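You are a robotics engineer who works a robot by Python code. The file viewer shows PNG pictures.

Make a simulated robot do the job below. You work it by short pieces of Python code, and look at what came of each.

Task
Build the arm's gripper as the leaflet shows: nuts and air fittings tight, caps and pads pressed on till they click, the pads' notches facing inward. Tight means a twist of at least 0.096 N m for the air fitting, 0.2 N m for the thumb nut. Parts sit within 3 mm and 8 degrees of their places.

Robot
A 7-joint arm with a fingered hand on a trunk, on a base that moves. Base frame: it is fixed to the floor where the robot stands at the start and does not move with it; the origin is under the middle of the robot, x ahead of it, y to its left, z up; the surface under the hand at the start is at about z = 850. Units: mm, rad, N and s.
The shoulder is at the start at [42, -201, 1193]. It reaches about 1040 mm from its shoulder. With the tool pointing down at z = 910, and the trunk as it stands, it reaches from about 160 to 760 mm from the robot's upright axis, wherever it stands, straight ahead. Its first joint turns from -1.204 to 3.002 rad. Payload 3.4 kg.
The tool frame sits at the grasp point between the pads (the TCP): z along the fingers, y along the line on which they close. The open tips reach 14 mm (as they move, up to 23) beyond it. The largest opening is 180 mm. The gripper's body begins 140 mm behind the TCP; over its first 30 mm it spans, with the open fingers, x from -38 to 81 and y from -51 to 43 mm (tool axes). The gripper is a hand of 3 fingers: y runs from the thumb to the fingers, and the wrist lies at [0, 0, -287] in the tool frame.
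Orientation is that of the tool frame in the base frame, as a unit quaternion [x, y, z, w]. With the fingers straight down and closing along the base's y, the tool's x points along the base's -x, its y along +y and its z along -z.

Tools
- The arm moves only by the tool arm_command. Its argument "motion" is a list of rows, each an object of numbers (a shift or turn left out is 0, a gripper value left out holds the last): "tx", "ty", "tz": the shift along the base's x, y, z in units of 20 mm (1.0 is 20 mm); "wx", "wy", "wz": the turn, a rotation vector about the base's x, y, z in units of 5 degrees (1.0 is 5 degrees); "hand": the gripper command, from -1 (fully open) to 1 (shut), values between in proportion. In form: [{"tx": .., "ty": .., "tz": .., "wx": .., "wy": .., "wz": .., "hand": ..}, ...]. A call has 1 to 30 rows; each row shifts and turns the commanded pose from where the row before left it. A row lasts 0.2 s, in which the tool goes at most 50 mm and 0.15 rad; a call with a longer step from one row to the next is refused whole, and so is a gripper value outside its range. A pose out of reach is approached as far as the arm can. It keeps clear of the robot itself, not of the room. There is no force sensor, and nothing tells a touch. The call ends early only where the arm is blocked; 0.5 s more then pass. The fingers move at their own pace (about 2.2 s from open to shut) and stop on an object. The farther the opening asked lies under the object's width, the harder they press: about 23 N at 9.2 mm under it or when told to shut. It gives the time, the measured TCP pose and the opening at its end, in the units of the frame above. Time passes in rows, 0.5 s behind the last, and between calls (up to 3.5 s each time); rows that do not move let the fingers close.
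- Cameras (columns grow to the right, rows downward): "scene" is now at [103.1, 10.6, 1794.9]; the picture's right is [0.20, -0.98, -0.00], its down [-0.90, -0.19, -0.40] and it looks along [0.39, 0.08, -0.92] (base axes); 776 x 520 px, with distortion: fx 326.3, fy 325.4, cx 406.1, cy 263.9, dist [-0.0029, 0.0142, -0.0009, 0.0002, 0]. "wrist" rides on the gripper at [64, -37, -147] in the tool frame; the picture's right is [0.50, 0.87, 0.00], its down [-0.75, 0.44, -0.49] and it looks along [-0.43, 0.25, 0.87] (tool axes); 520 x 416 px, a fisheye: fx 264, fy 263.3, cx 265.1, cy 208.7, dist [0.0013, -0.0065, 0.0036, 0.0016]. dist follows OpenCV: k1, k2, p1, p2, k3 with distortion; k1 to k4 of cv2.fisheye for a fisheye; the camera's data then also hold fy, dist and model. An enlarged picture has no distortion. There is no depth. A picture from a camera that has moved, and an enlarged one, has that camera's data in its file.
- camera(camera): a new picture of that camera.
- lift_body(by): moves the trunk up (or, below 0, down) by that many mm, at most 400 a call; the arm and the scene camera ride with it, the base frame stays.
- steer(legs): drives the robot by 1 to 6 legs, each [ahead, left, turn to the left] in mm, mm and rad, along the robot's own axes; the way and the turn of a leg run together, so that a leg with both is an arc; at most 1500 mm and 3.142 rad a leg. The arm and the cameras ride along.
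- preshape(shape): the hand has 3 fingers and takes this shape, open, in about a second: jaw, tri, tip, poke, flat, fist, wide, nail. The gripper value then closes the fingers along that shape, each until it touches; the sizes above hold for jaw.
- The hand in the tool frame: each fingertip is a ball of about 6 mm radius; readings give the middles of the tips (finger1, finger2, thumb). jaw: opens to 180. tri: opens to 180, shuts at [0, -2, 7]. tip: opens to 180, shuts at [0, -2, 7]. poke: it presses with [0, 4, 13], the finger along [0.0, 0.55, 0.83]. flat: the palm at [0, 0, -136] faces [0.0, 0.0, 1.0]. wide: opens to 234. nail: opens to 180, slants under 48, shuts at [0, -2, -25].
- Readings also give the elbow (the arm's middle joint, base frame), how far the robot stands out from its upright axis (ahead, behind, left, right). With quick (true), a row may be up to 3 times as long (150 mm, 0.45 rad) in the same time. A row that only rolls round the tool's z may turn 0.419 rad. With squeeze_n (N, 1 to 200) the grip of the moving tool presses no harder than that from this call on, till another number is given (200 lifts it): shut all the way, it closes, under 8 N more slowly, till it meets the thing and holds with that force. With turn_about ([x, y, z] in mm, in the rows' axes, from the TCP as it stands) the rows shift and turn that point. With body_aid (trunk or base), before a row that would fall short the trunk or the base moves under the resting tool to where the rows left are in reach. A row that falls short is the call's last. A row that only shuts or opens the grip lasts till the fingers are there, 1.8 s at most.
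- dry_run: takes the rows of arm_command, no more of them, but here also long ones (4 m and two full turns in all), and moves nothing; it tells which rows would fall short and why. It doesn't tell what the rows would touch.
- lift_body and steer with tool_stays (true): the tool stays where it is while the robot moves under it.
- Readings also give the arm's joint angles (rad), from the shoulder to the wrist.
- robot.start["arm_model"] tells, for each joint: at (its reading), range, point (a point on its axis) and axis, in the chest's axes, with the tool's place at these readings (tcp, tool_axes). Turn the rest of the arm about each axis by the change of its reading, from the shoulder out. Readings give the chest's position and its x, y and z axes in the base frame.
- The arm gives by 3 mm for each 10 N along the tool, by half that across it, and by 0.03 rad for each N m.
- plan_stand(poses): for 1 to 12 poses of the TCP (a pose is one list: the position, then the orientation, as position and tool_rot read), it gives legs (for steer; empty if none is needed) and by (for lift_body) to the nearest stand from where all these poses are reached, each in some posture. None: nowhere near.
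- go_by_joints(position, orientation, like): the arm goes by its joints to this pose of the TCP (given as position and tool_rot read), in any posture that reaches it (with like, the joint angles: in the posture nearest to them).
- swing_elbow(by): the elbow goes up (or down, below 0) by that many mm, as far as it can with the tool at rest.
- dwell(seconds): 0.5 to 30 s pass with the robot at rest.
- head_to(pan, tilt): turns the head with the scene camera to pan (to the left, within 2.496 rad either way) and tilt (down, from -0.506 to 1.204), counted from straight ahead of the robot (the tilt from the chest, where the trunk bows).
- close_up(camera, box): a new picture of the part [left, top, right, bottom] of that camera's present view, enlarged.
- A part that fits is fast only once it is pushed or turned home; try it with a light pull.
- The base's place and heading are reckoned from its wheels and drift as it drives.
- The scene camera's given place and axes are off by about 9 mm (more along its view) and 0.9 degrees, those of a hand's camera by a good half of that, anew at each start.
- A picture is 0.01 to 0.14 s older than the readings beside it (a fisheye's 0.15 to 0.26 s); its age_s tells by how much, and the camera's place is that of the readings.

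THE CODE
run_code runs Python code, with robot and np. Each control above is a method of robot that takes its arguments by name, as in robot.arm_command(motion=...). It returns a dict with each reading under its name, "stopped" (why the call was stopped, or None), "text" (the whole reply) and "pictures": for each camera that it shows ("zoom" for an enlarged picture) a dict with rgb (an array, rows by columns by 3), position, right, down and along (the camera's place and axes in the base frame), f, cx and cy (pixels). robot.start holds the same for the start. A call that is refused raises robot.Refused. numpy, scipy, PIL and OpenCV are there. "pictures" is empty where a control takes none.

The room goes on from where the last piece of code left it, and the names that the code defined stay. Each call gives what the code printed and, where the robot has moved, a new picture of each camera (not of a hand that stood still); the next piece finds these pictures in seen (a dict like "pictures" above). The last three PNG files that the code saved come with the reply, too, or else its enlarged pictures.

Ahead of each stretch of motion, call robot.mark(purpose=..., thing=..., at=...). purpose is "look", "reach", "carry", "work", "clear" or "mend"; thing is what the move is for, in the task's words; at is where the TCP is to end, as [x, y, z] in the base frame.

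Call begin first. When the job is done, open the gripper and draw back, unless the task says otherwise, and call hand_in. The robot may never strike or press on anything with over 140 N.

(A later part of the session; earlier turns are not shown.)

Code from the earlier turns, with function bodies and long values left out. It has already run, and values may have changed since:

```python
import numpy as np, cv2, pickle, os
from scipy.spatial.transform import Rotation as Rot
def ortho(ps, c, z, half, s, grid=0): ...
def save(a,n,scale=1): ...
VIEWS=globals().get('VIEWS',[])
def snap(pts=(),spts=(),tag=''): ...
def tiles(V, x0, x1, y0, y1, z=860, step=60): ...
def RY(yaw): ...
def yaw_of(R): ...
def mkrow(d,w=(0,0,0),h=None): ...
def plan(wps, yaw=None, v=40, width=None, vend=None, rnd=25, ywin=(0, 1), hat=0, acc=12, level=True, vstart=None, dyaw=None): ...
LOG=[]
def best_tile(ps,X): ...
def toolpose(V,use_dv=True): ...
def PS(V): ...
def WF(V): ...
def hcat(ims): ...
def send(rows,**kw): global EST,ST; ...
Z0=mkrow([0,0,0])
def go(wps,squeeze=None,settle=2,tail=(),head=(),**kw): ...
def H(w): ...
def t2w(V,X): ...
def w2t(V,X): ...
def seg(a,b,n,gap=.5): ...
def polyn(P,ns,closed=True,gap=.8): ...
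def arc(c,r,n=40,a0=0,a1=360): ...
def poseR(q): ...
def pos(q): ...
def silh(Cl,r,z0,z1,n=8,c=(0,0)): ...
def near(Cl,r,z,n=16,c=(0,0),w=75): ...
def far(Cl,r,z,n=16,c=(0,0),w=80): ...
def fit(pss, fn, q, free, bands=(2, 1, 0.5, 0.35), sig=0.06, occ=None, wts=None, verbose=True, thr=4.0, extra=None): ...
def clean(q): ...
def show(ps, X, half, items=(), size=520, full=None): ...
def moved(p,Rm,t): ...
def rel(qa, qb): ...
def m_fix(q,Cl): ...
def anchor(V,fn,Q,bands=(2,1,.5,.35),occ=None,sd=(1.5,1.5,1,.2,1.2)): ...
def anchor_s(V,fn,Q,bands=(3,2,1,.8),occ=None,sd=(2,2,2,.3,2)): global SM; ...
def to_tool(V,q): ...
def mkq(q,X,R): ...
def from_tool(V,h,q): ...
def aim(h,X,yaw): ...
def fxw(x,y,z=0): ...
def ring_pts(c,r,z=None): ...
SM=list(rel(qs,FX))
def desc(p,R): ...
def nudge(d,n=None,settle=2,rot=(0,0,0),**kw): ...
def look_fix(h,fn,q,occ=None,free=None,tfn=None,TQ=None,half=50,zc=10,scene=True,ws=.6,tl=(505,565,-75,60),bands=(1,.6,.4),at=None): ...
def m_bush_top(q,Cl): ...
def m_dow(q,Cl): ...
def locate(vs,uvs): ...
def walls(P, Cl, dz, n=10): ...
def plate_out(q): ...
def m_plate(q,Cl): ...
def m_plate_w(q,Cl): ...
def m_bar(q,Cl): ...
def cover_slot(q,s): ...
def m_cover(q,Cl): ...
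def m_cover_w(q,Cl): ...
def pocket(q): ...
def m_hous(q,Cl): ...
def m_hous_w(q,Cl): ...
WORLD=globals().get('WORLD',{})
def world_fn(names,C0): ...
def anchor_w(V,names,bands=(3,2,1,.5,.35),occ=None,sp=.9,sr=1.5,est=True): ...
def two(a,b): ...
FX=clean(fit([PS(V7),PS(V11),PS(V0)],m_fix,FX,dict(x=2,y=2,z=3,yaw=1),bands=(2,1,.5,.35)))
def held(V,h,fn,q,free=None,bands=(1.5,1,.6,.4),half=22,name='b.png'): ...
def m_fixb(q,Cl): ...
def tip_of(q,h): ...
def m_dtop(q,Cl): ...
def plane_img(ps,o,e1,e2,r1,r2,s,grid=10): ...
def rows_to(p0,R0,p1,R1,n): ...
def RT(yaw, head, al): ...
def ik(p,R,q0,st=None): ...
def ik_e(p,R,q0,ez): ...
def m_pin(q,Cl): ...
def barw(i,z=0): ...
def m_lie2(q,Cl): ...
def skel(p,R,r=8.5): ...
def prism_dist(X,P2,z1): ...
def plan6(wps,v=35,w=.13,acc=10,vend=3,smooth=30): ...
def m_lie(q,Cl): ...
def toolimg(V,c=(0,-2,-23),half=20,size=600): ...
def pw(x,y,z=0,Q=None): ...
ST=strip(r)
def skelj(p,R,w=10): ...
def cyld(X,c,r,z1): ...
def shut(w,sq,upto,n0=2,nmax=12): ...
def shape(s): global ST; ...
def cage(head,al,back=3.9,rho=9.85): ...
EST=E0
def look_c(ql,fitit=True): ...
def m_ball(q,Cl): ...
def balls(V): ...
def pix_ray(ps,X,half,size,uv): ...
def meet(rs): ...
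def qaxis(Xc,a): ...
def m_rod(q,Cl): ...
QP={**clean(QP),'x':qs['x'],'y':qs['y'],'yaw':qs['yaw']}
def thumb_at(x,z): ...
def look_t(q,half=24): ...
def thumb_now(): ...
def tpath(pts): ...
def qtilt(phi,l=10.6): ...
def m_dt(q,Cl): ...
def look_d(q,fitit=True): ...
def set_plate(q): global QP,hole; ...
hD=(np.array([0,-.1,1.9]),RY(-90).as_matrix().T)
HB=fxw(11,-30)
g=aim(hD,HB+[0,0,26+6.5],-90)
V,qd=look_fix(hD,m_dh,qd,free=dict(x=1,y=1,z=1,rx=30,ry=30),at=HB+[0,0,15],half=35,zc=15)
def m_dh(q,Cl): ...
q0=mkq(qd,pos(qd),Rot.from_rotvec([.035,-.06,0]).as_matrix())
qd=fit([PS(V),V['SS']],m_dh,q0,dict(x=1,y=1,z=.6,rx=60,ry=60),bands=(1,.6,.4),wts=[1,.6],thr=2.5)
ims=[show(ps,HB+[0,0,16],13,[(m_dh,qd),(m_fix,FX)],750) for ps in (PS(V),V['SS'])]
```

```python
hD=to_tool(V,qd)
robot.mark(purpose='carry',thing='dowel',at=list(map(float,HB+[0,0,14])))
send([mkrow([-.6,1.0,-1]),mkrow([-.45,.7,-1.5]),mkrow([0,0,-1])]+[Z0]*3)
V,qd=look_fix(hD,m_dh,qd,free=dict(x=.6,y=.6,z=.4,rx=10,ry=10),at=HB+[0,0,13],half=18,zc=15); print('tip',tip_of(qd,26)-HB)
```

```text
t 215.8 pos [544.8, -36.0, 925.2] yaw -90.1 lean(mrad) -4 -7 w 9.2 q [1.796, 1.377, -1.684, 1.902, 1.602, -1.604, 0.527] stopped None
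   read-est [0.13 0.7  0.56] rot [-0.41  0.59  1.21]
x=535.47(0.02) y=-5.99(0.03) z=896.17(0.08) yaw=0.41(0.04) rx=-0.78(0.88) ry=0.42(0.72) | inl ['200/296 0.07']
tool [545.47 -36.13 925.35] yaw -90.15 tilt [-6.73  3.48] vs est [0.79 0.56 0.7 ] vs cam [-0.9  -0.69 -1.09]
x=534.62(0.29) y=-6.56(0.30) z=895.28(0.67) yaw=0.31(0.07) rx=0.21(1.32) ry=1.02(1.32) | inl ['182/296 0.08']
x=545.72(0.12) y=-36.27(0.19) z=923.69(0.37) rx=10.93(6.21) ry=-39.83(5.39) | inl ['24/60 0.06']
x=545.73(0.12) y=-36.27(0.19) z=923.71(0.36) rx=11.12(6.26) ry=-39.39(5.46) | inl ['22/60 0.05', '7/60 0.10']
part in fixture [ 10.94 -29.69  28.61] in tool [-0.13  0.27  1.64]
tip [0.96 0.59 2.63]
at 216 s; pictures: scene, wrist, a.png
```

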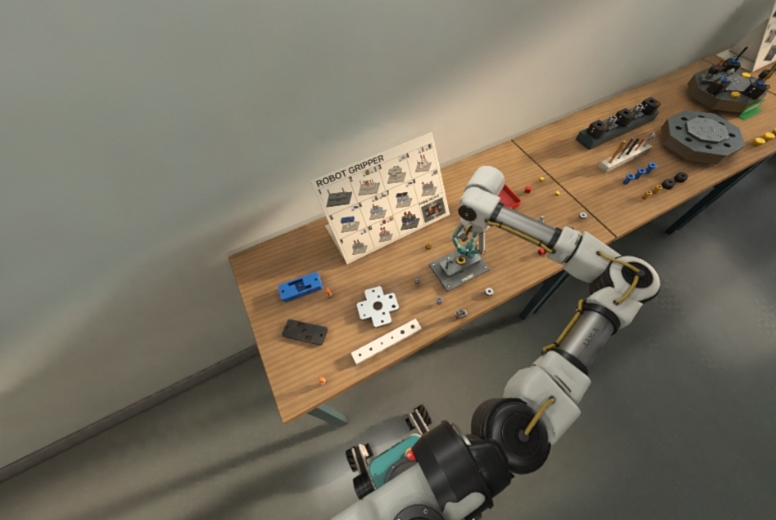

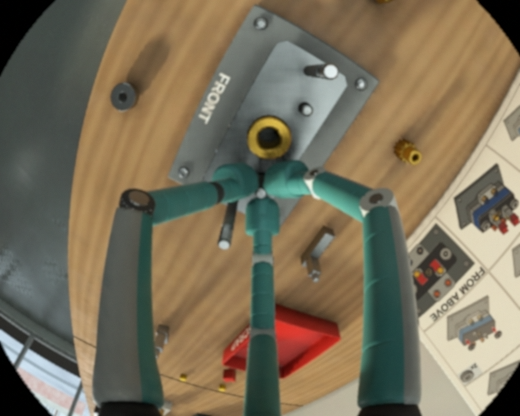

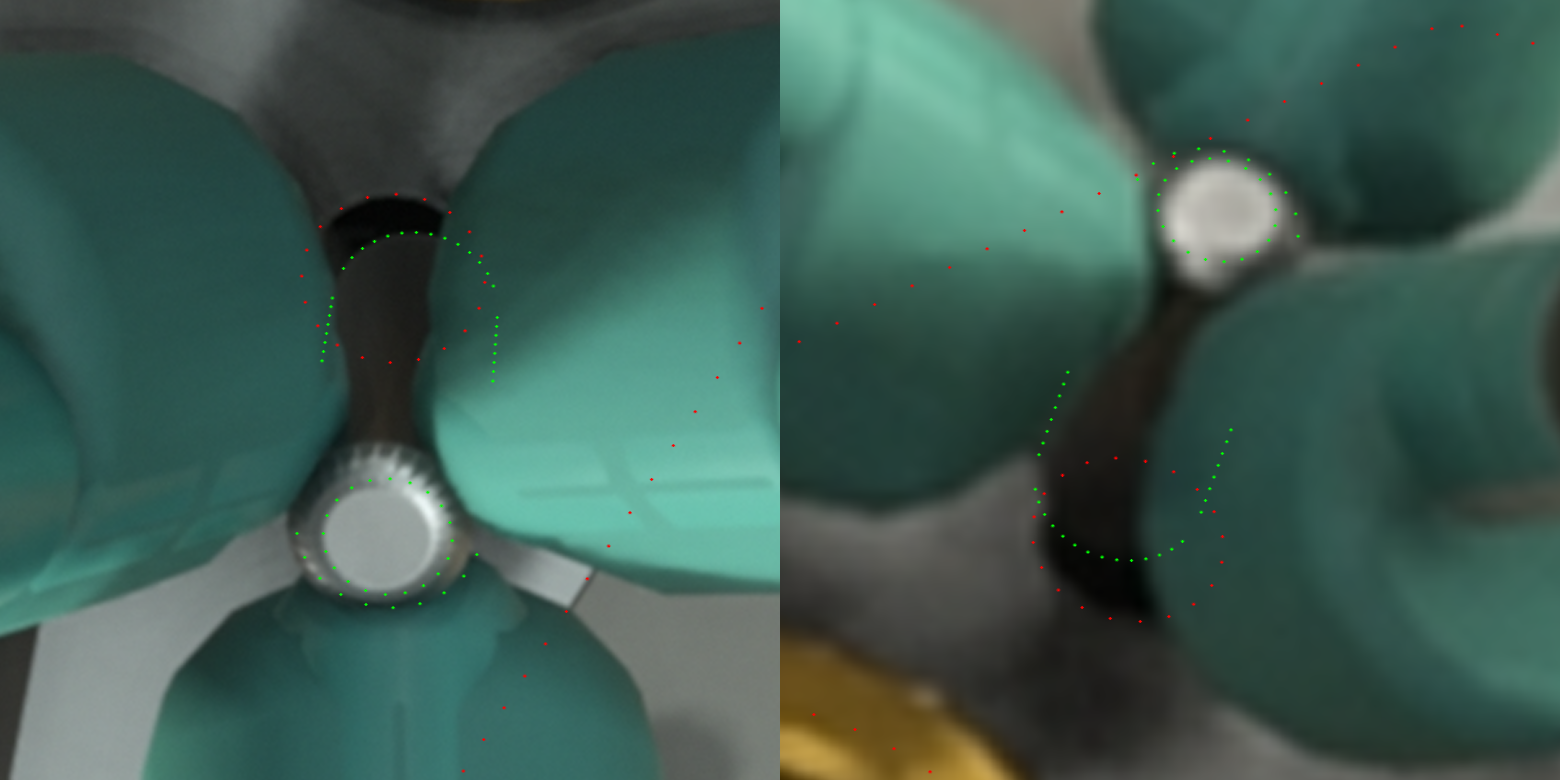

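```python
robot.mark(purpose='carry',thing='dowel',at=list(map(float,HB+[0,0,14])))
send([mkrow([-.8,-.5,-1]),mkrow([0,0,-1.5]),mkrow([0,0,-2]),mkrow([.2,.1,-2]),mkrow([.2,0,-2])]+[Z0]*3)
V,qd=look_fix(hD,m_dh,qd,free=dict(x=.6,y=.6,z=1.5,rx=10,ry=10),at=HB+[0,0,10],half=18,zc=15); print('tip',tip_of(qd,26)-HB)
```

```text
t 217.7 pos [544.6, -33.2, 916.6] yaw -90.1 lean(mrad) -6 -8 w 9.0 q [1.782, 1.379, -1.689, 1.906, 1.592, -1.587, 0.531] stopped None
   read-est [-0.47  3.33 -0.25] rot [-1.75  2.19  1.25]
x=534.37(0.02) y=-4.79(0.03) z=897.35(0.08) yaw=0.47(0.04) rx=-0.55(0.80) ry=0.12(0.72) | inl ['198/296 0.06']
tool [544.97 -35.35 916.92] yaw -90.15 tilt [-6.03  3.36] vs est [-0.09  1.18  0.08] vs cam [ 0.17 -1.89 -2.27]
x=534.58(0.30) y=-6.59(0.31) z=895.18(0.70) yaw=0.30(0.07) rx=-0.02(1.34) ry=0.39(1.39) | inl ['172/296 0.09']
x=545.11(0.23) y=-35.42(0.41) z=914.87(0.91) rx=12.31(9.84) ry=-39.94(9.94) | inl ['16/60 0.11']
x=545.10(0.22) y=-35.46(0.35) z=914.74(0.75) rx=11.99(8.01) ry=-39.67(9.83) | inl ['16/60 0.10', '7/60 0.10']
part in fixture [ 10.32 -28.87  19.65] in tool [-0.09  0.14  2.18]
tip [ 0.35  1.44 -6.33]
at 218 s; pictures: scene, wrist, a.png
```

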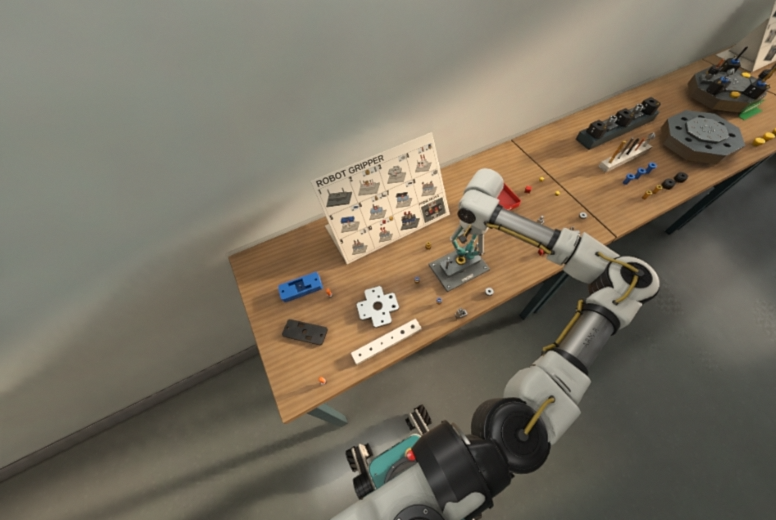

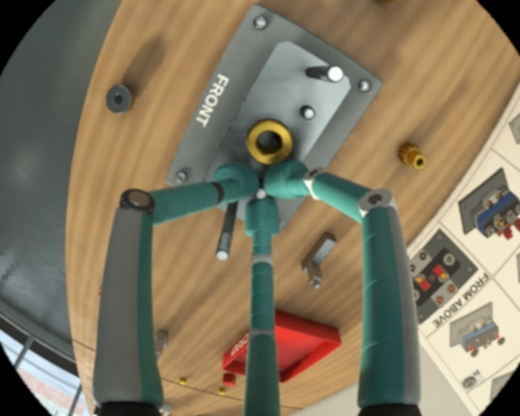

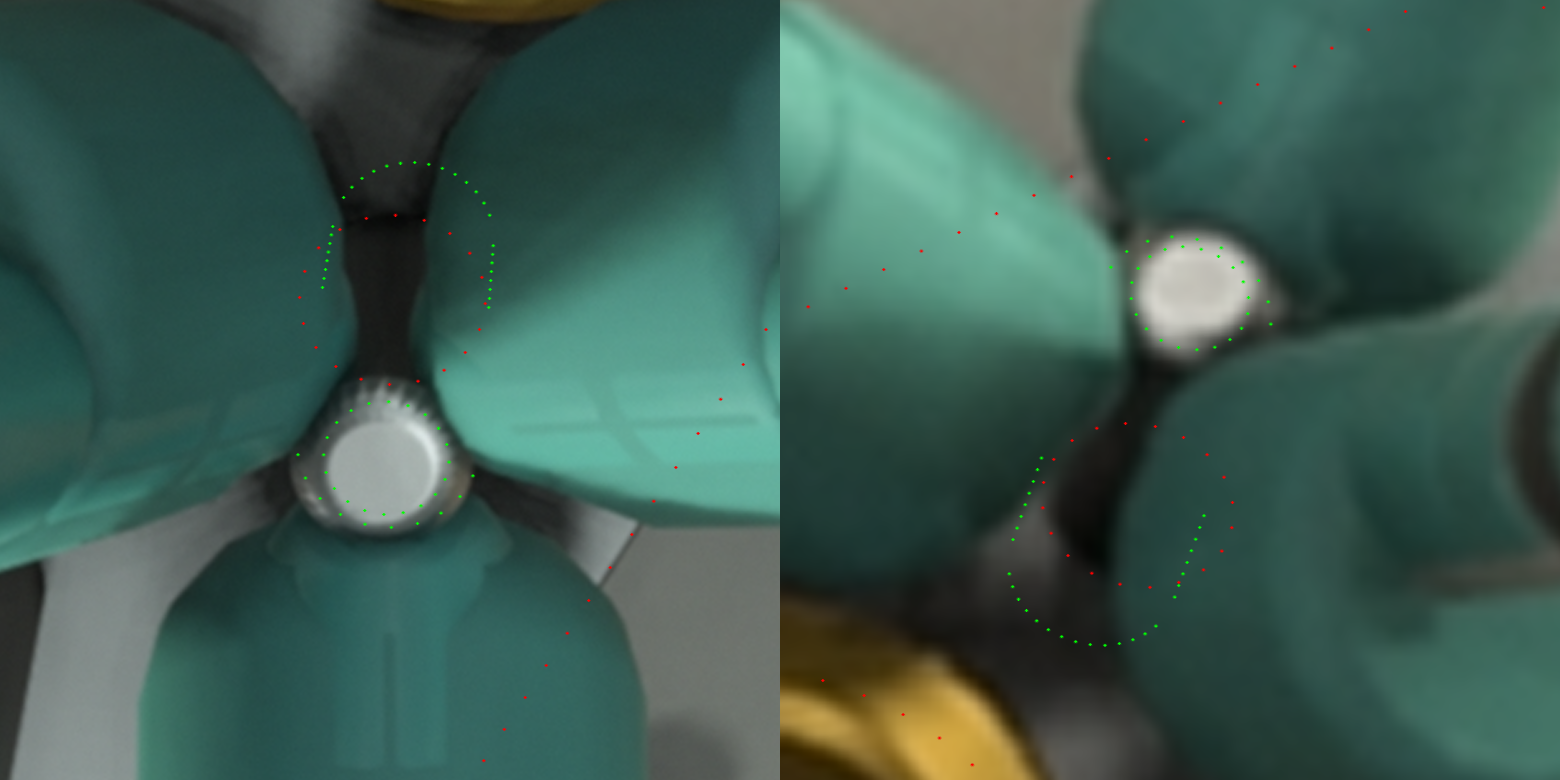

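```python
robot.mark(purpose='carry',thing='dowel',at=list(map(float,HB+[0,0,14.7])))
send([mkrow([.3,-.6,-2]),mkrow([.3,-.5,-2.3]),mkrow([0,0,-1.7]),mkrow([0,0,-1]),Z0])
robot.mark(purpose='clear',thing='dowel',at=list(map(float,EST[0])))
send([H(20),Z0,Z0])
hD0=(np.array([0,0,EST[0][2]-FX['z']-11.3]),hD[1])
V,_=look_fix(None,None,None,at=HB+[0,0,8],half=25,zc=10)
qd=fit([PS(V),V['SS']],m_dt,dict(x=HB[0],y=HB[1],z=FX['z']+11.3,yaw=0,rx=0,ry=0),dict(x=1,y=1,z=2,rx=5,ry=5),bands=(1,.6,.4),wts=[1,.6]); print(pos(qd)-HB)
print([(L['width'],L['shape'],L['fingertips']) for L in LOG if 46<L['width']<200])
```

```text
t 218.8 pos [546.0, -35.4, 912.1] yaw -90.1 lean(mrad) -6 -6 w 9.0 q [1.772, 1.379, -1.693, 1.901, 1.587, -1.574, 0.525] stopped None
   read-est [0.43 1.05 2.18] rot [0.39 2.3  1.23]
t 220.4 pos [546.0, -35.5, 912.0] yaw -90.1 lean(mrad) -3 -6 w 20.4 q [1.772, 1.379, -1.693, 1.902, 1.587, -1.574, 0.525] stopped None
   read-est [0.43 0.95 2.08] rot [ 0.39 -0.52  1.24]
x=536.01(0.02) y=-6.39(0.03) z=895.50(0.07) yaw=0.32(0.04) rx=-1.06(0.89) ry=-0.07(0.75) | inl ['199/296 0.07']
tool [545.46 -36.92 911.27] yaw -90.15 tilt [-6.81  2.81] vs est [-0.11 -0.47  1.34] vs cam [-1.39 -0.27 -0.44]
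x=534.39(0.31) y=-6.46(0.32) z=895.50(0.72) yaw=0.30(0.07) rx=0.04(1.32) ry=-0.35(1.46) | inl ['185/296 0.09']
x=546.07(0.17) y=-36.66(0.29) z=905.78(0.67) rx=-0.11(4.87) ry=-0.36(4.69) | inl ['36/58 0.09', '29/58 0.10']
[ 0.28 -0.08 10.69]
[(109.6, 'jaw', [[52.9, 30.0, 7.4], [-52.9, 29.3, 6.8], [-0.2, -61.1, 7.3]]), (49.3, 'jaw', [[26.9, 15.7, 6.4], [-27.0, 16.0, 7.2], [0.1, -31.0, 7.2]]), (48.6, 'nail', [[26.0, 14.9, -24.7], [-26.3, 14.9, -23.7], [-0.6, -29.9, -23.5]]), (47.1, 'jaw', [[22.8, 13.4, 7.4], [-24.3, 14.2, 6.8], [0.4, -30.6, 7.1]]), (178.6, 'nail', [[83.0, 48.5, 6.8], [-83.1, 48.1, 6.8], [0.7, -94.0, 7.8]]), (175.6, 'jaw', [[79.2, 45.6, 8.0], [-80.1, 45.9, 7.8], [-0.6, -95.6, 7.4]])]
at 220 s; pictures: scene, wrist, a.png
```

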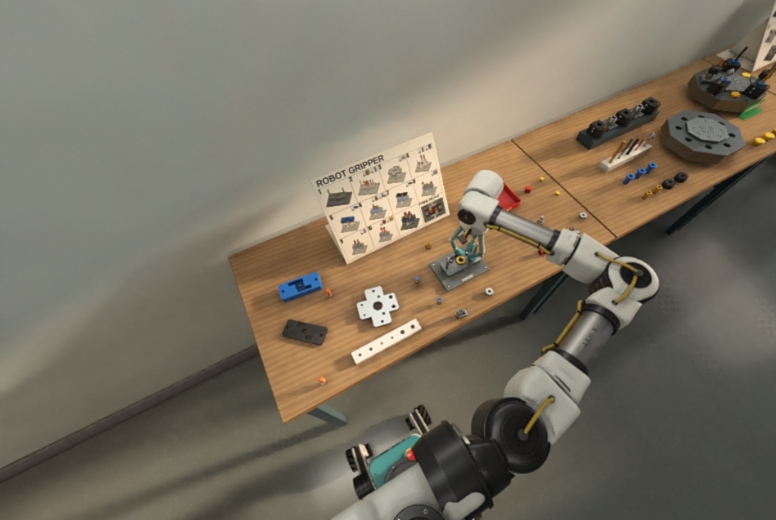

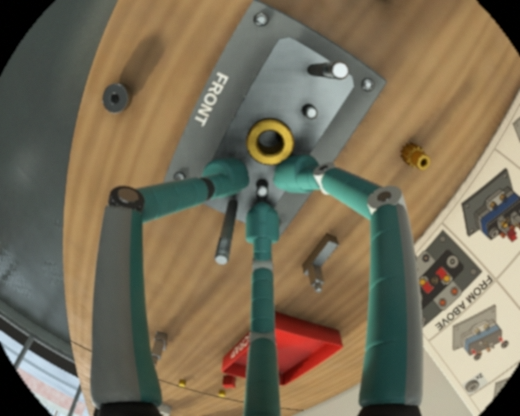

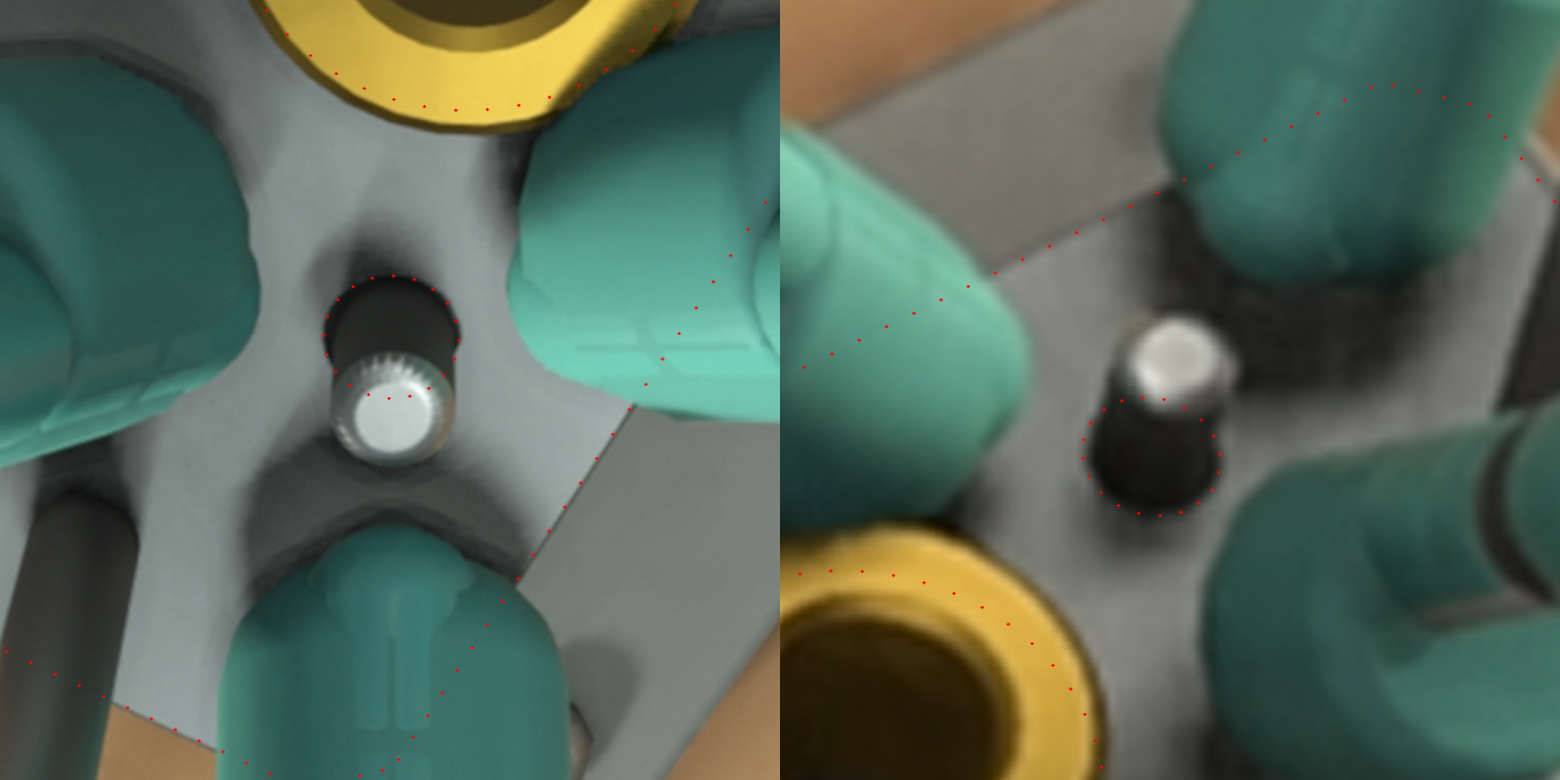

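```python
CP=np.array([-8,11,0.]); YP=QP['yaw']-47.6+360-270; gP=pw(*CP); gP[2]=866.2; print(gP,YP)
robot.mark(purpose='reach',thing='cross plate',at=list(map(float,gP)))
go([[EST[0][0],EST[0][1],990],[gP[0],gP[1]-50,985],[gP[0],gP[1],930],[gP[0],gP[1],884]],yaw=YP,v=42,acc=12,vend=4,width=130,hat=.2,ywin=(.18,.8),rnd=45,settle=3,squeeze=30); print(ST['fingertips'])
def look_p(Q=None,fn=None,name='plate',half=85):
    V=snap(spts=[pos(QP)]); tiles(V,465,605,225,370,z=864.4,step=70); anchor_w(V,[name],sp=1.5,sr=2.5); print(desc(*toolpose(V)))
    T=t2w(V,ST['fingertips']); print((T-pos(QP))@poseR(QP)); return V
V=look_p(); print(EST[0]-gP)
```

```text
[547.79 302.71 866.2 ] -58.85348649137322
t 224.1 pos [546.8, 303.3, 884.1] yaw -58.6 lean(mrad) 0 4 w 131.7 q [1.747, 0.834, -1.738, 2.164, 1.576, -1.457, 0.78] stopped None
   read-est [-0.99  0.59  0.1 ] rot [ 4.47 -0.22  5.02]
[[62.0, 34.8, 6.9], [-61.2, 36.1, 8.3], [0.2, -72.0, 8.5]]
x=481.17(0.24) y=342.37(0.27) z=1037.65(0.15) yaw=0.17(0.04) rx=-1.37(1.45) ry=0.28(1.30) | inl ['301/432 0.08']
[547.7  302.84 884.06] yaw -58.69 tilt [4.19 0.09]
[[-77.35  -5.42  13.03]
 [ 12.51  78.86  11.19]
 [ 40.4  -42.29  10.99]]
[-0.09  0.14 17.86]
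at 224 s; pictures: scene, wrist, 1612_zoom.png, 1613_zoom.png, 1614_zoom.png
```

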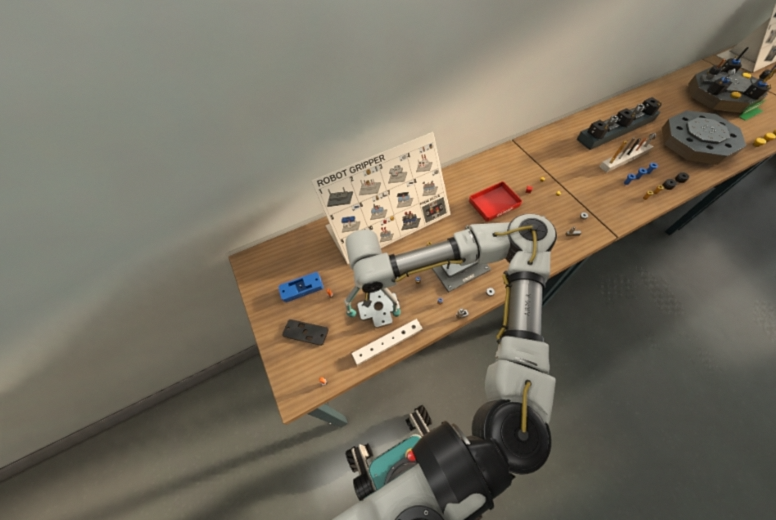

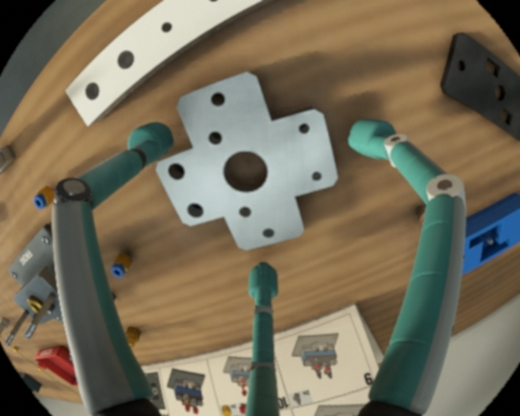

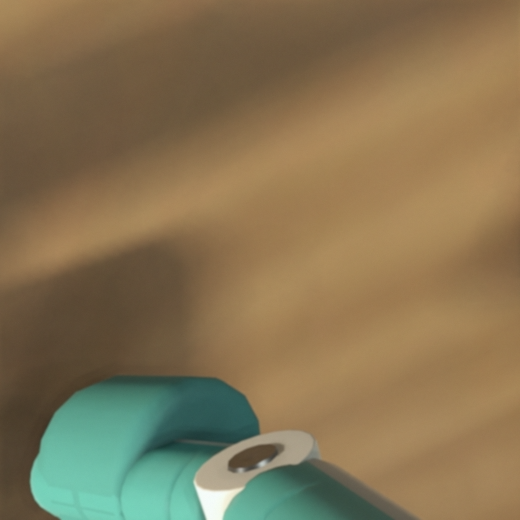

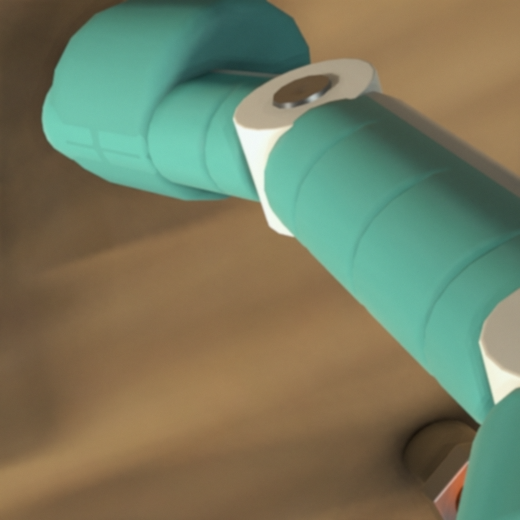

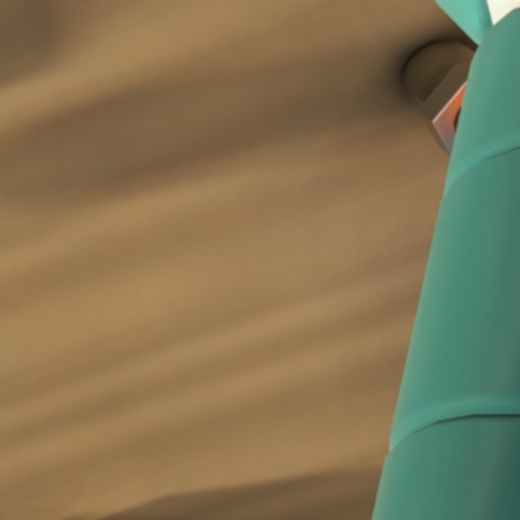

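```python
robot.mark(purpose='reach',thing='cross plate',at=list(map(float,gP)))
go([gP+[0,0,.2]],yaw=YP,v=7,acc=4,vend=2,settle=1)
send([H(98),Z0,Z0],squeeze_n=14); print(ST['fingertips'])
robot.mark(purpose='carry',thing='cross plate',at=list(map(float,fxw(-8,11,16))))
hP=(EST[1].inv().apply(pos(QP)-EST[0]),EST[1].inv().as_matrix()@poseR(QP))
send([mkrow([0,0,z]) for z in (3,6,8,5)]+[Z0]*2); print(ST['fingertips'])
def held_big(h,fn,q,names,box,half=85,free=None,bands=(3,2,1,.5,.35),z=864):
    V=snap(); 
    for b in box: tiles(V,*b[:4],z=b[4],step=70)
    qq=from_tool(V,h,q); c=pos(qq); tiles(V,c[0]-70,c[0]+70,c[1]-70,c[1]+70,z=c[2],step=70)
    if names: anchor_w(V,names)
    qq=fit([PS(V)],fn,from_tool(V,h,q),free or dict(x=3,y=3,z=3,yaw=2,rx=40,ry=40),bands=bands); h2=to_tool(V,qq); print('in tool',h2[0],'rot',Rot.from_matrix(h2[1]@h[1].T).as_rotvec()*1e3,'was',h[0])
    save(show(PS(V),pos(qq),half,[(fn,qq)],800,full=WF(V)),'a.png'); return V,h2,qq
V,hP,qP=held_big(hP,m_plate,QP,None,[])
```

```text
t 225.6 pos [547.6, 304.1, 867.4] yaw -58.6 lean(mrad) 0 4 w 131.7 q [1.716, 0.833, -1.752, 2.162, 1.538, -1.436, 0.784] stopped None
   read-est [-0.19  1.39  1.  ] rot [ 4.47 -0.22  5.02]
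t 227.3 pos [548.2, 304.4, 866.3] yaw -59.1 lean(mrad) 0 4 w 102.3 q [1.716, 0.831, -1.752, 2.161, 1.538, -1.436, 0.789] stopped None
   read-est [ 0.41  1.69 -0.1 ] rot [ 4.47 -0.22 -3.91]
[[49.9, 28.8, 6.9], [-49.9, 30.0, 7.9], [-0.1, -58.0, 6.7]]
t 228.8 pos [546.6, 303.3, 887.3] yaw -59.1 lean(mrad) -4 0 w 101.3 q [1.747, 0.834, -1.724, 2.166, 1.585, -1.473, 0.789] stopped None
   read-est [-1.19  0.59 -1.1 ] rot [ 0.22  4.47 -3.91]
[[47.8, 26.8, 7.1], [-48.7, 28.6, 6.7], [-0.1, -58.0, 6.7]]
x=533.87(0.03) y=295.17(0.04) z=886.33(0.07) yaw=-101.51(0.04) rx=-8.16(1.50) ry=0.37(1.43) | inl ['258/432 0.08']
in tool [  0.75 -14.91   3.12] rot [ 0.38 -7.78  0.41] was [  1.51 -13.52   1.97]
at 229 s; pictures: scene, wrist, a.png
```

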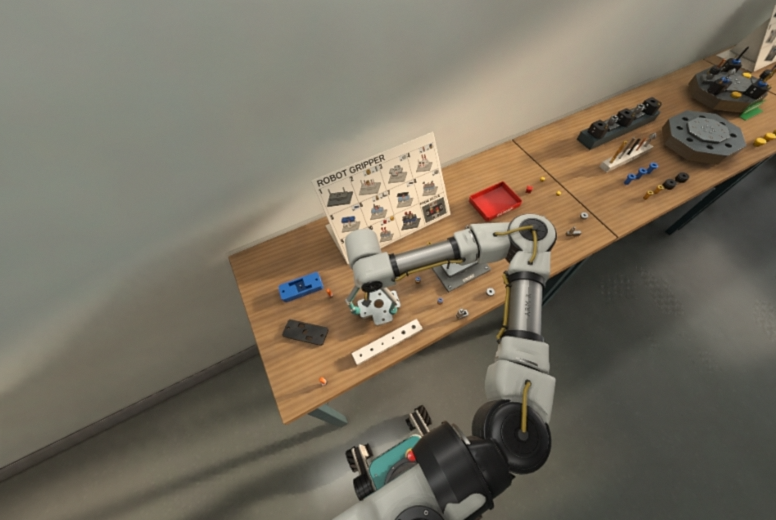

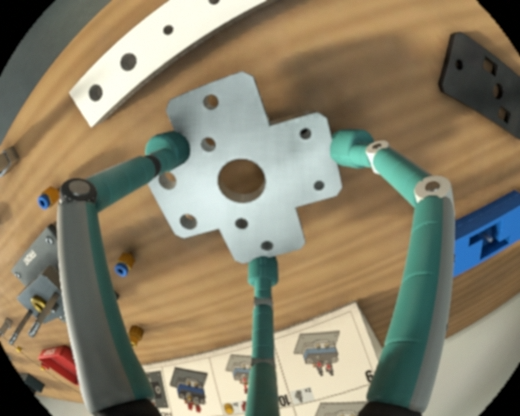

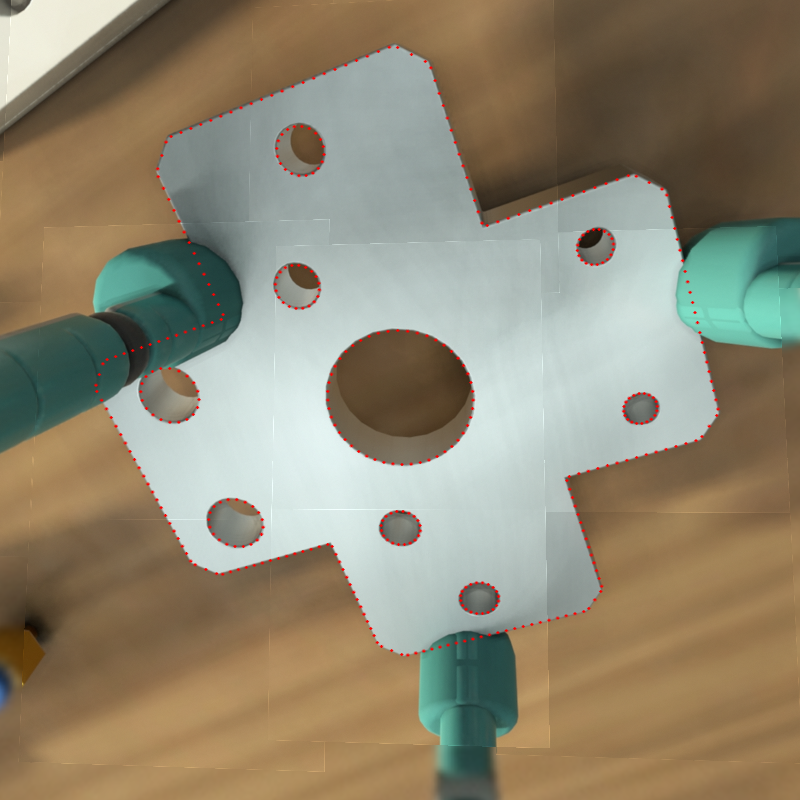

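```python
T=t2w(V,ST['fingertips']); print((T-pos(qP))@poseR(qP))
V2=snap(pts=list(T)); ims=[]
for t in T: ims.append(show(PS(V2),t,20,[(m_plate,qP),(m_ball,dict(x=t[0],y=t[1],z=t[2]))],500,full=WF(V2)))
save(hcat(ims),'a.png')
```

```text
[[-62.89  -0.97  -3.6 ]
 [  7.13  65.46  -3.94]
 [ 29.67 -31.25  -3.6 ]]
at 229 s; pictures: a.png
```

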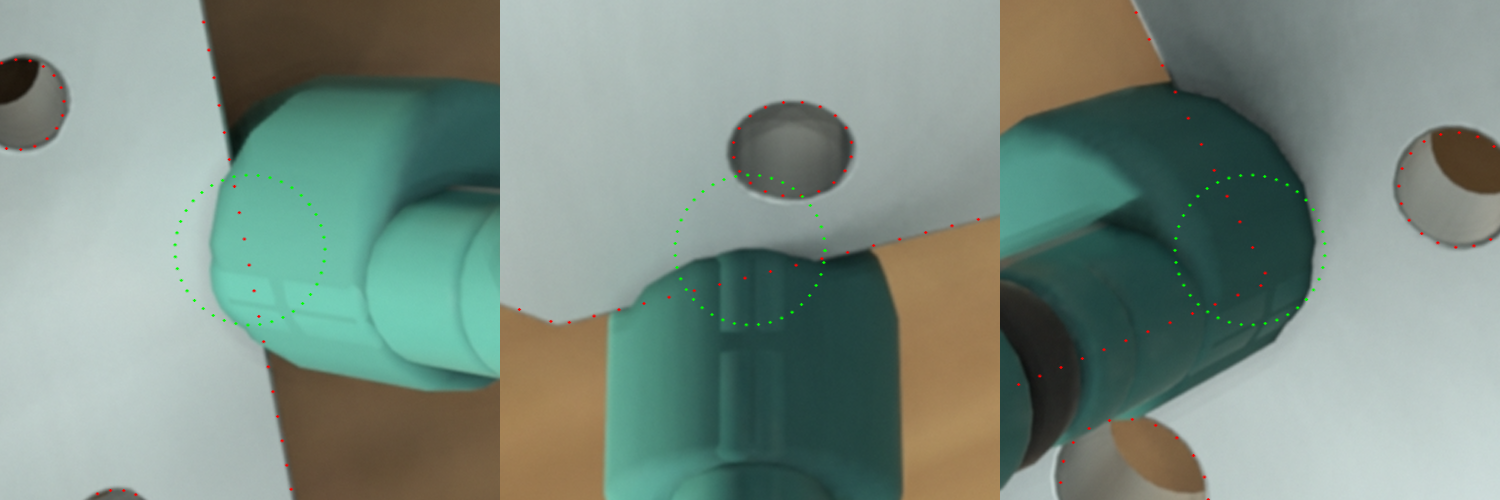

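```python
def tool_for(h,X,Rm):
    R=Rot.from_matrix(Rm@h[1].T); return np.array(X,float)-R.apply(h[0]),R
def go2(wps,R,settle=3,squeeze=None,tail=(),dyaw=None,**kw):
    y=yaw_of(R); rows=plan(wps,**(dict(yaw=y) if dyaw is None else dict(dyaw=dyaw)),**kw); Rc=EST[1]; Rs=[]
    for w in rows: Rc=Rot.from_rotvec(np.radians(5)*np.array([w['wx'],w['wy'],w['wz']]))*Rc; Rs.append(Rc)
    ex=(R*Rc.inv()).as_rotvec(); Ra=EST[1]; n=len(rows)
    for i,w in enumerate(rows):
        Rb=Rot.from_rotvec(ex*min(1,(i+1)/max(1,.8*n)))*Rs[i]; w['wx'],w['wy'],w['wz']=map(float,np.degrees((Rb*Ra.inv()).as_rotvec())/5); Ra=Rb
    return send(rows+list(tail)+[Z0]*settle,**({} if squeeze is None else dict(squeeze_n=squeeze)))
WORLD.pop('plate',None)
g,Rg=tool_for(hP,fxw(0,0,14+62+7),poseR(FX)); print(g,yaw_of(Rg))
robot.mark(purpose='carry',thing='cross plate',at=list(map(float,tool_for(hP,fxw(0,0,14),poseR(FX))[0])))
go2([[EST[0][0],EST[0][1],930],[548,190,995],[g[0],g[1]+10,995],g],Rg,v=32,acc=8,vend=3,rnd=40,ywin=(.1,.9)); print(ST['fingertips'])
V=snap(spts=[fxw(0,0,70),fxw(0,50,60),fxw(0,-50,60),fxw(0,0,0),fxw(0,50,0),fxw(-40,0,-30)]); tiles(V,465,605,-80,70,z=975,step=70); tiles(V,475,595,-92,78,z=860,step=70)
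qP=fit([PS(V)],m_plate,from_tool(V,hP,QP),dict(x=3,y=3,z=3,yaw=2,rx=40,ry=40),bands=(3,2,1,.5,.35)); h2=to_tool(V,qP); print(h2[0],hP[0])
SS=V['SS']=[moved(p,*SM) for p in V['sz']]
save(hcat([show(ps,fxw(0,0,65),90,[(m_plate,qP),(m_fixb,FX)],780,full=f) for ps,f in ((PS(V),WF(V)),(SS,None))]),'a.png')
```

```text
[525.08   4.84 981.22] 42.73452047118302
t 233.3 pos [525.5, 5.8, 980.2] yaw 42.7 lean(mrad) -3 -8 w 101.2 q [1.826, 1.377, -1.562, 2.018, 1.676, -1.737, -1.663] stopped None
   read-est [ 0.42  0.96 -1.02] rot [-2.79 -2.57 -0.43]
[[47.8, 26.8, 7.1], [-49.7, 27.8, 6.8], [0.6, -59.0, 7.7]]
x=537.58(0.03) y=-8.35(0.03) z=979.18(0.09) yaw=-0.13(0.03) rx=5.65(1.86) ry=6.64(1.45) | inl ['251/432 0.09']
[  0.51 -16.26   3.38] [  0.75 -14.91   3.12]
at 233 s; pictures: scene, wrist, a.png
```

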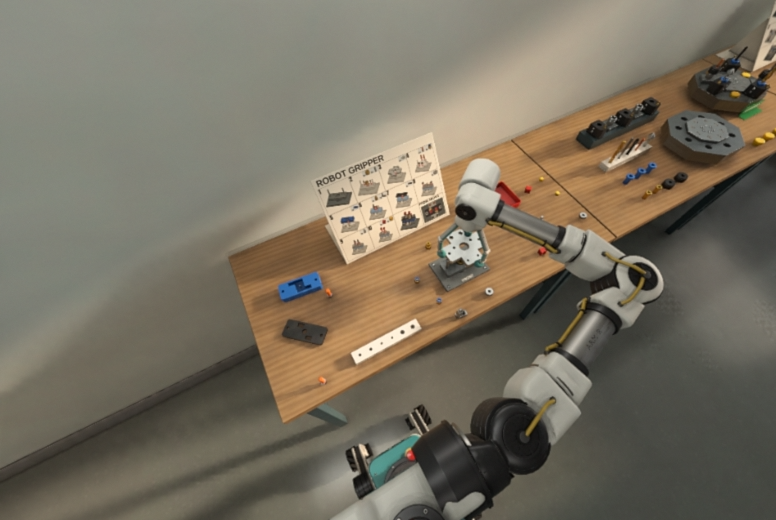

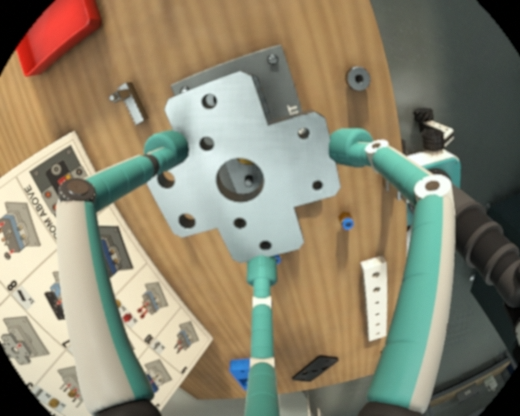

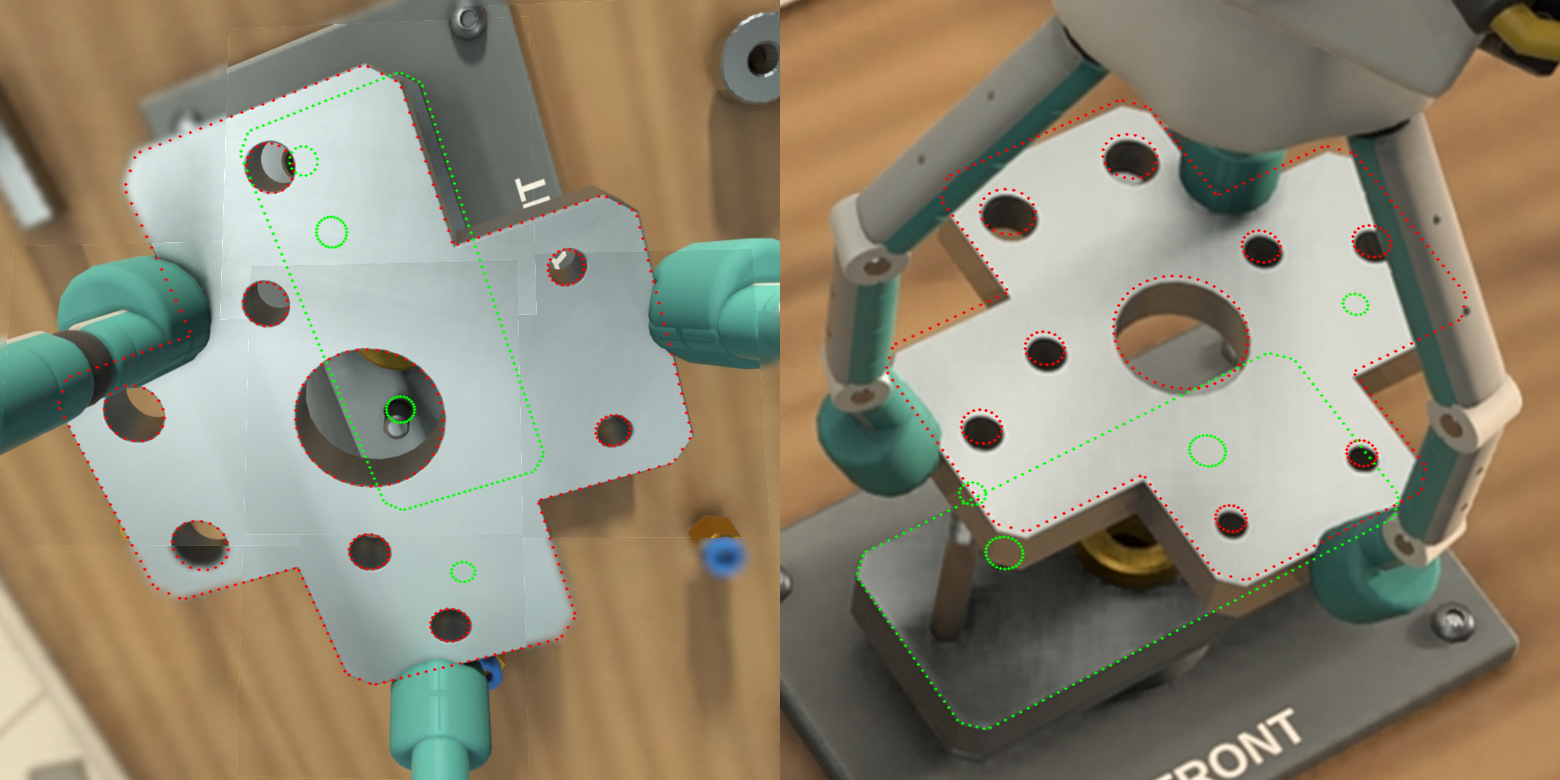

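```python
cs=[fxw(x,y,-37) for x in (-50,50) for y in (-75,75)]
for Vi in VIEWS:
    if Vi.get('dv') is None or Vi['stand']!=1 or not Vi['wz']: continue
    ps=PS(Vi); m=[best_tile(ps,c)[0]>25 for c in cs]
    if sum(m)>=2: print(Vi['id'],Vi['st'].get('t'),m,toolpose(Vi)[0],'%.0f'%yaw_of(Rot.from_matrix(toolpose(Vi)[1])))
ims=[ortho([WF(VIEWS[i])]+PS(VIEWS[i]),fxw(0,0),858.5,(70,95),4,grid=0) for i in (-4,-5)]
save(np.vstack(ims),'a.png')
```

```text
1 4.6 [np.True_, np.True_, np.True_, np.True_] [ 545.03  588.57 1217.11] 0
2 7.8 [np.True_, np.True_, np.True_, np.True_] [ 489.23  521.28 1070.19] -45
3 10.0 [np.True_, np.True_, np.True_, np.True_] [461.08 480.36 940.04] -90
4 10.0 [np.True_, np.True_, np.False_, np.True_] [461.1  480.32 940.1 ] -90
5 10.5 [np.True_, np.True_, np.True_, np.True_] [461.09 479.93 939.88] -90
6 13.6 [np.False_, np.True_, np.False_, np.True_] [459.23 488.76 874.16] -90
7 17.5 [np.True_, np.True_, np.True_, np.True_] [ 533.8    -4.59 1000.97] -30
8 19.9 [np.False_, np.True_, np.True_, np.True_] [533.5   -8.88 921.87] -30
9 20.9 [np.False_, np.False_, np.True_, np.True_] [532.93  -6.66 919.22] -30
10 25.0 [np.True_, np.True_, np.True_, np.True_] [532.72  -5.97 984.5 ] -30
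11 27.5 [np.True_, np.False_, np.True_, np.False_] [559.88 187.66 903.47] -60
19 49.1 [np.True_, np.True_, np.True_, np.True_] [544.11  23.9  930.8 ] 38
20 50.2 [np.True_, np.True_, np.True_, np.True_] [544.28  23.95 922.92] 38
21 51.5 [np.True_, np.True_, np.True_, np.True_] [543.98  22.76 916.72] 38
22 56.2 [np.True_, np.True_, np.True_, np.True_] [599.8   44.16 985.26] 0
24 61.3 [np.True_, np.True_, np.True_, np.False_] [645.49  59.41 894.21] -146
25 63.0 [np.True_, np.True_, np.True_, np.True_] [644.88  60.61 865.61] -146
26 65.9 [np.True_, np.True_, np.True_, np.True_] [627.12  58.11 864.83] -146
27 65.9 [np.True_, np.True_, np.True_, np.True_] [627.12  58.12 864.83] -146
28 69.6 [np.True_, np.True_, np.True_, np.True_] [638.24  59.68 864.95] -146
29 70.7 [np.True_, np.True_, np.True_, np.True_] [636.64  61.15 864.5 ] -146
30 71.4 [np.True_, np.True_, np.True_, np.True_] [636.67  61.46 864.33] -146
31 73.0 [np.True_, np.True_, np.True_, np.True_] [636.01  61.1  869.75] -146
32 74.0 [np.True_, np.True_, np.True_, np.True_] [636.    61.23 869.62] -146
33 76.4 [np.True_, np.True_, np.True_, np.True_] [641.25  62.24 864.2 ] -146
34 77.6 [np.True_, np.True_, np.True_, np.True_] [641.62  61.76 863.87] -146
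35 79.3 [np.True_, np.True_, np.True_, np.True_] [641.07  61.75 870.28] -146
37 88.6 [np.True_, np.True_, np.True_, np.False_] [624.85  72.81 998.37] -100
38 91.5 [np.True_, np.False_, np.True_, np.True_] [635.99  64.   852.79] -146
39 92.8 [np.True_, np.True_, np.True_, np.False_] [635.1   62.61 839.14] -146
40 93.9 [np.True_, np.True_, np.True_, np.False_] [635.7   62.9  832.74] -146
41 94.7 [np.True_, np.True_, np.True_, np.False_] [635.36  63.4  832.22] -146
42 96.3 [np.True_, np.True_, np.True_, np.False_] [634.9   62.93 831.02] -146
43 97.2 [np.True_, np.True_, np.True_, np.False_] [635.46  62.98 837.69] -146
44 98.9 [np.True_, np.True_, np.True_, np.False_] [636.17  63.13 849.58] -146
46 109.1 [np.True_, np.False_, np.True_, np.True_] [630.34   8.29 861.54] -33
47 110.8 [np.True_, np.False_, np.True_, np.True_] [631.21  11.79 833.39] -33
48 112.9 [np.True_, np.False_, np.True_, np.True_] [630.81  10.97 831.72] -33
49 115.5 [np.True_, np.False_, np.True_, np.True_] [630.62  11.39 838.86] -33
86 214.5 [np.True_, np.True_, np.True_, np.True_] [545.72 -38.4  928.14] -90
87 215.8 [np.True_, np.True_, np.True_, np.True_] [545.47 -36.13 925.35] -90
88 217.7 [np.True_, np.True_, np.True_, np.True_] [544.97 -35.35 916.92] -90
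89 220.4 [np.True_, np.True_, np.True_, np.True_] [545.46 -36.92 911.27] -90
at 233 s; pictures: a.png
```

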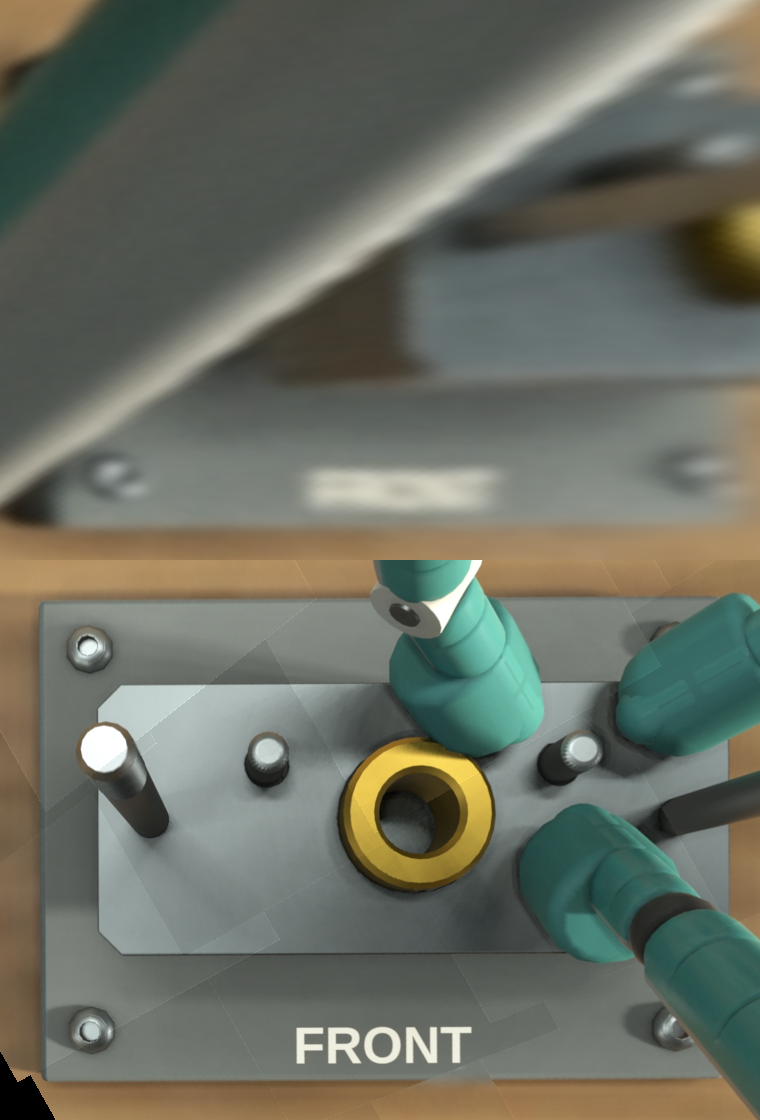

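```python
def m_base(q,Cl):
    z=-q['bz']; a,b=q['ba'],q['bb']
    E=[polyn([(a,b,z),(-a,b,z),(-a,-b,z),(a,-b,z)],[24,34],gap=3)]
    E+=[arc((q['sx']*i,q['sy']*j,z+.3),q['sr'],14) for i in (1,-1) for j in (1,-1)]
    E+=[seg((q['t0']+1,q['tf'],z),(q['t1']-1,q['tf'],z),5,0),seg((q['t1'],q['tf']-.7,z),(q['t1'],q['tf']-5.5,z),4,0),seg((q['t1'],q['tt']+.7,z),(q['t1'],q['tt']+6.5,z),5,0)]
    return np.vstack(E)
vs=[7,10,19,22,86,89]; pss=[PS(VIEWS[i]) for i in vs]
q0={**clean(FX),'bz':36.5,'ba':60,'bb':85,'sx':48,'sy':72,'sr':5.5,'t0':-55.8,'t1':-46.9,'tf':21.1,'tt':-22.9}
qB=fit(pss,m_base,q0,dict(bz=1,ba=1,bb=1,sx=1,sy=1,sr=.5,t1=1,tf=1,tt=1),bands=(1.5,1,.6,.4))
save(np.vstack([hcat([show(pss[k],fxw(0,0,-36),100,[(m_base,qB)],520) for k in r]) for r in ((0,1,2),(3,4,5))]),'a.png')
```

```text
bz=34.90(0.10) ba=59.73(0.03) bb=84.65(0.04) sx=47.16(0.05) sy=72.09(0.04) sr=5.94(0.03) t1=-46.68(0.05) tf=21.23(0.06) tt=-22.90(1.00) | inl ['48/186 0.10', '36/186 0.12', '120/186 0.09', '115/186 0.09', '116/186 0.09', '117/186 0.08']
at 233 s; pictures: a.png
```

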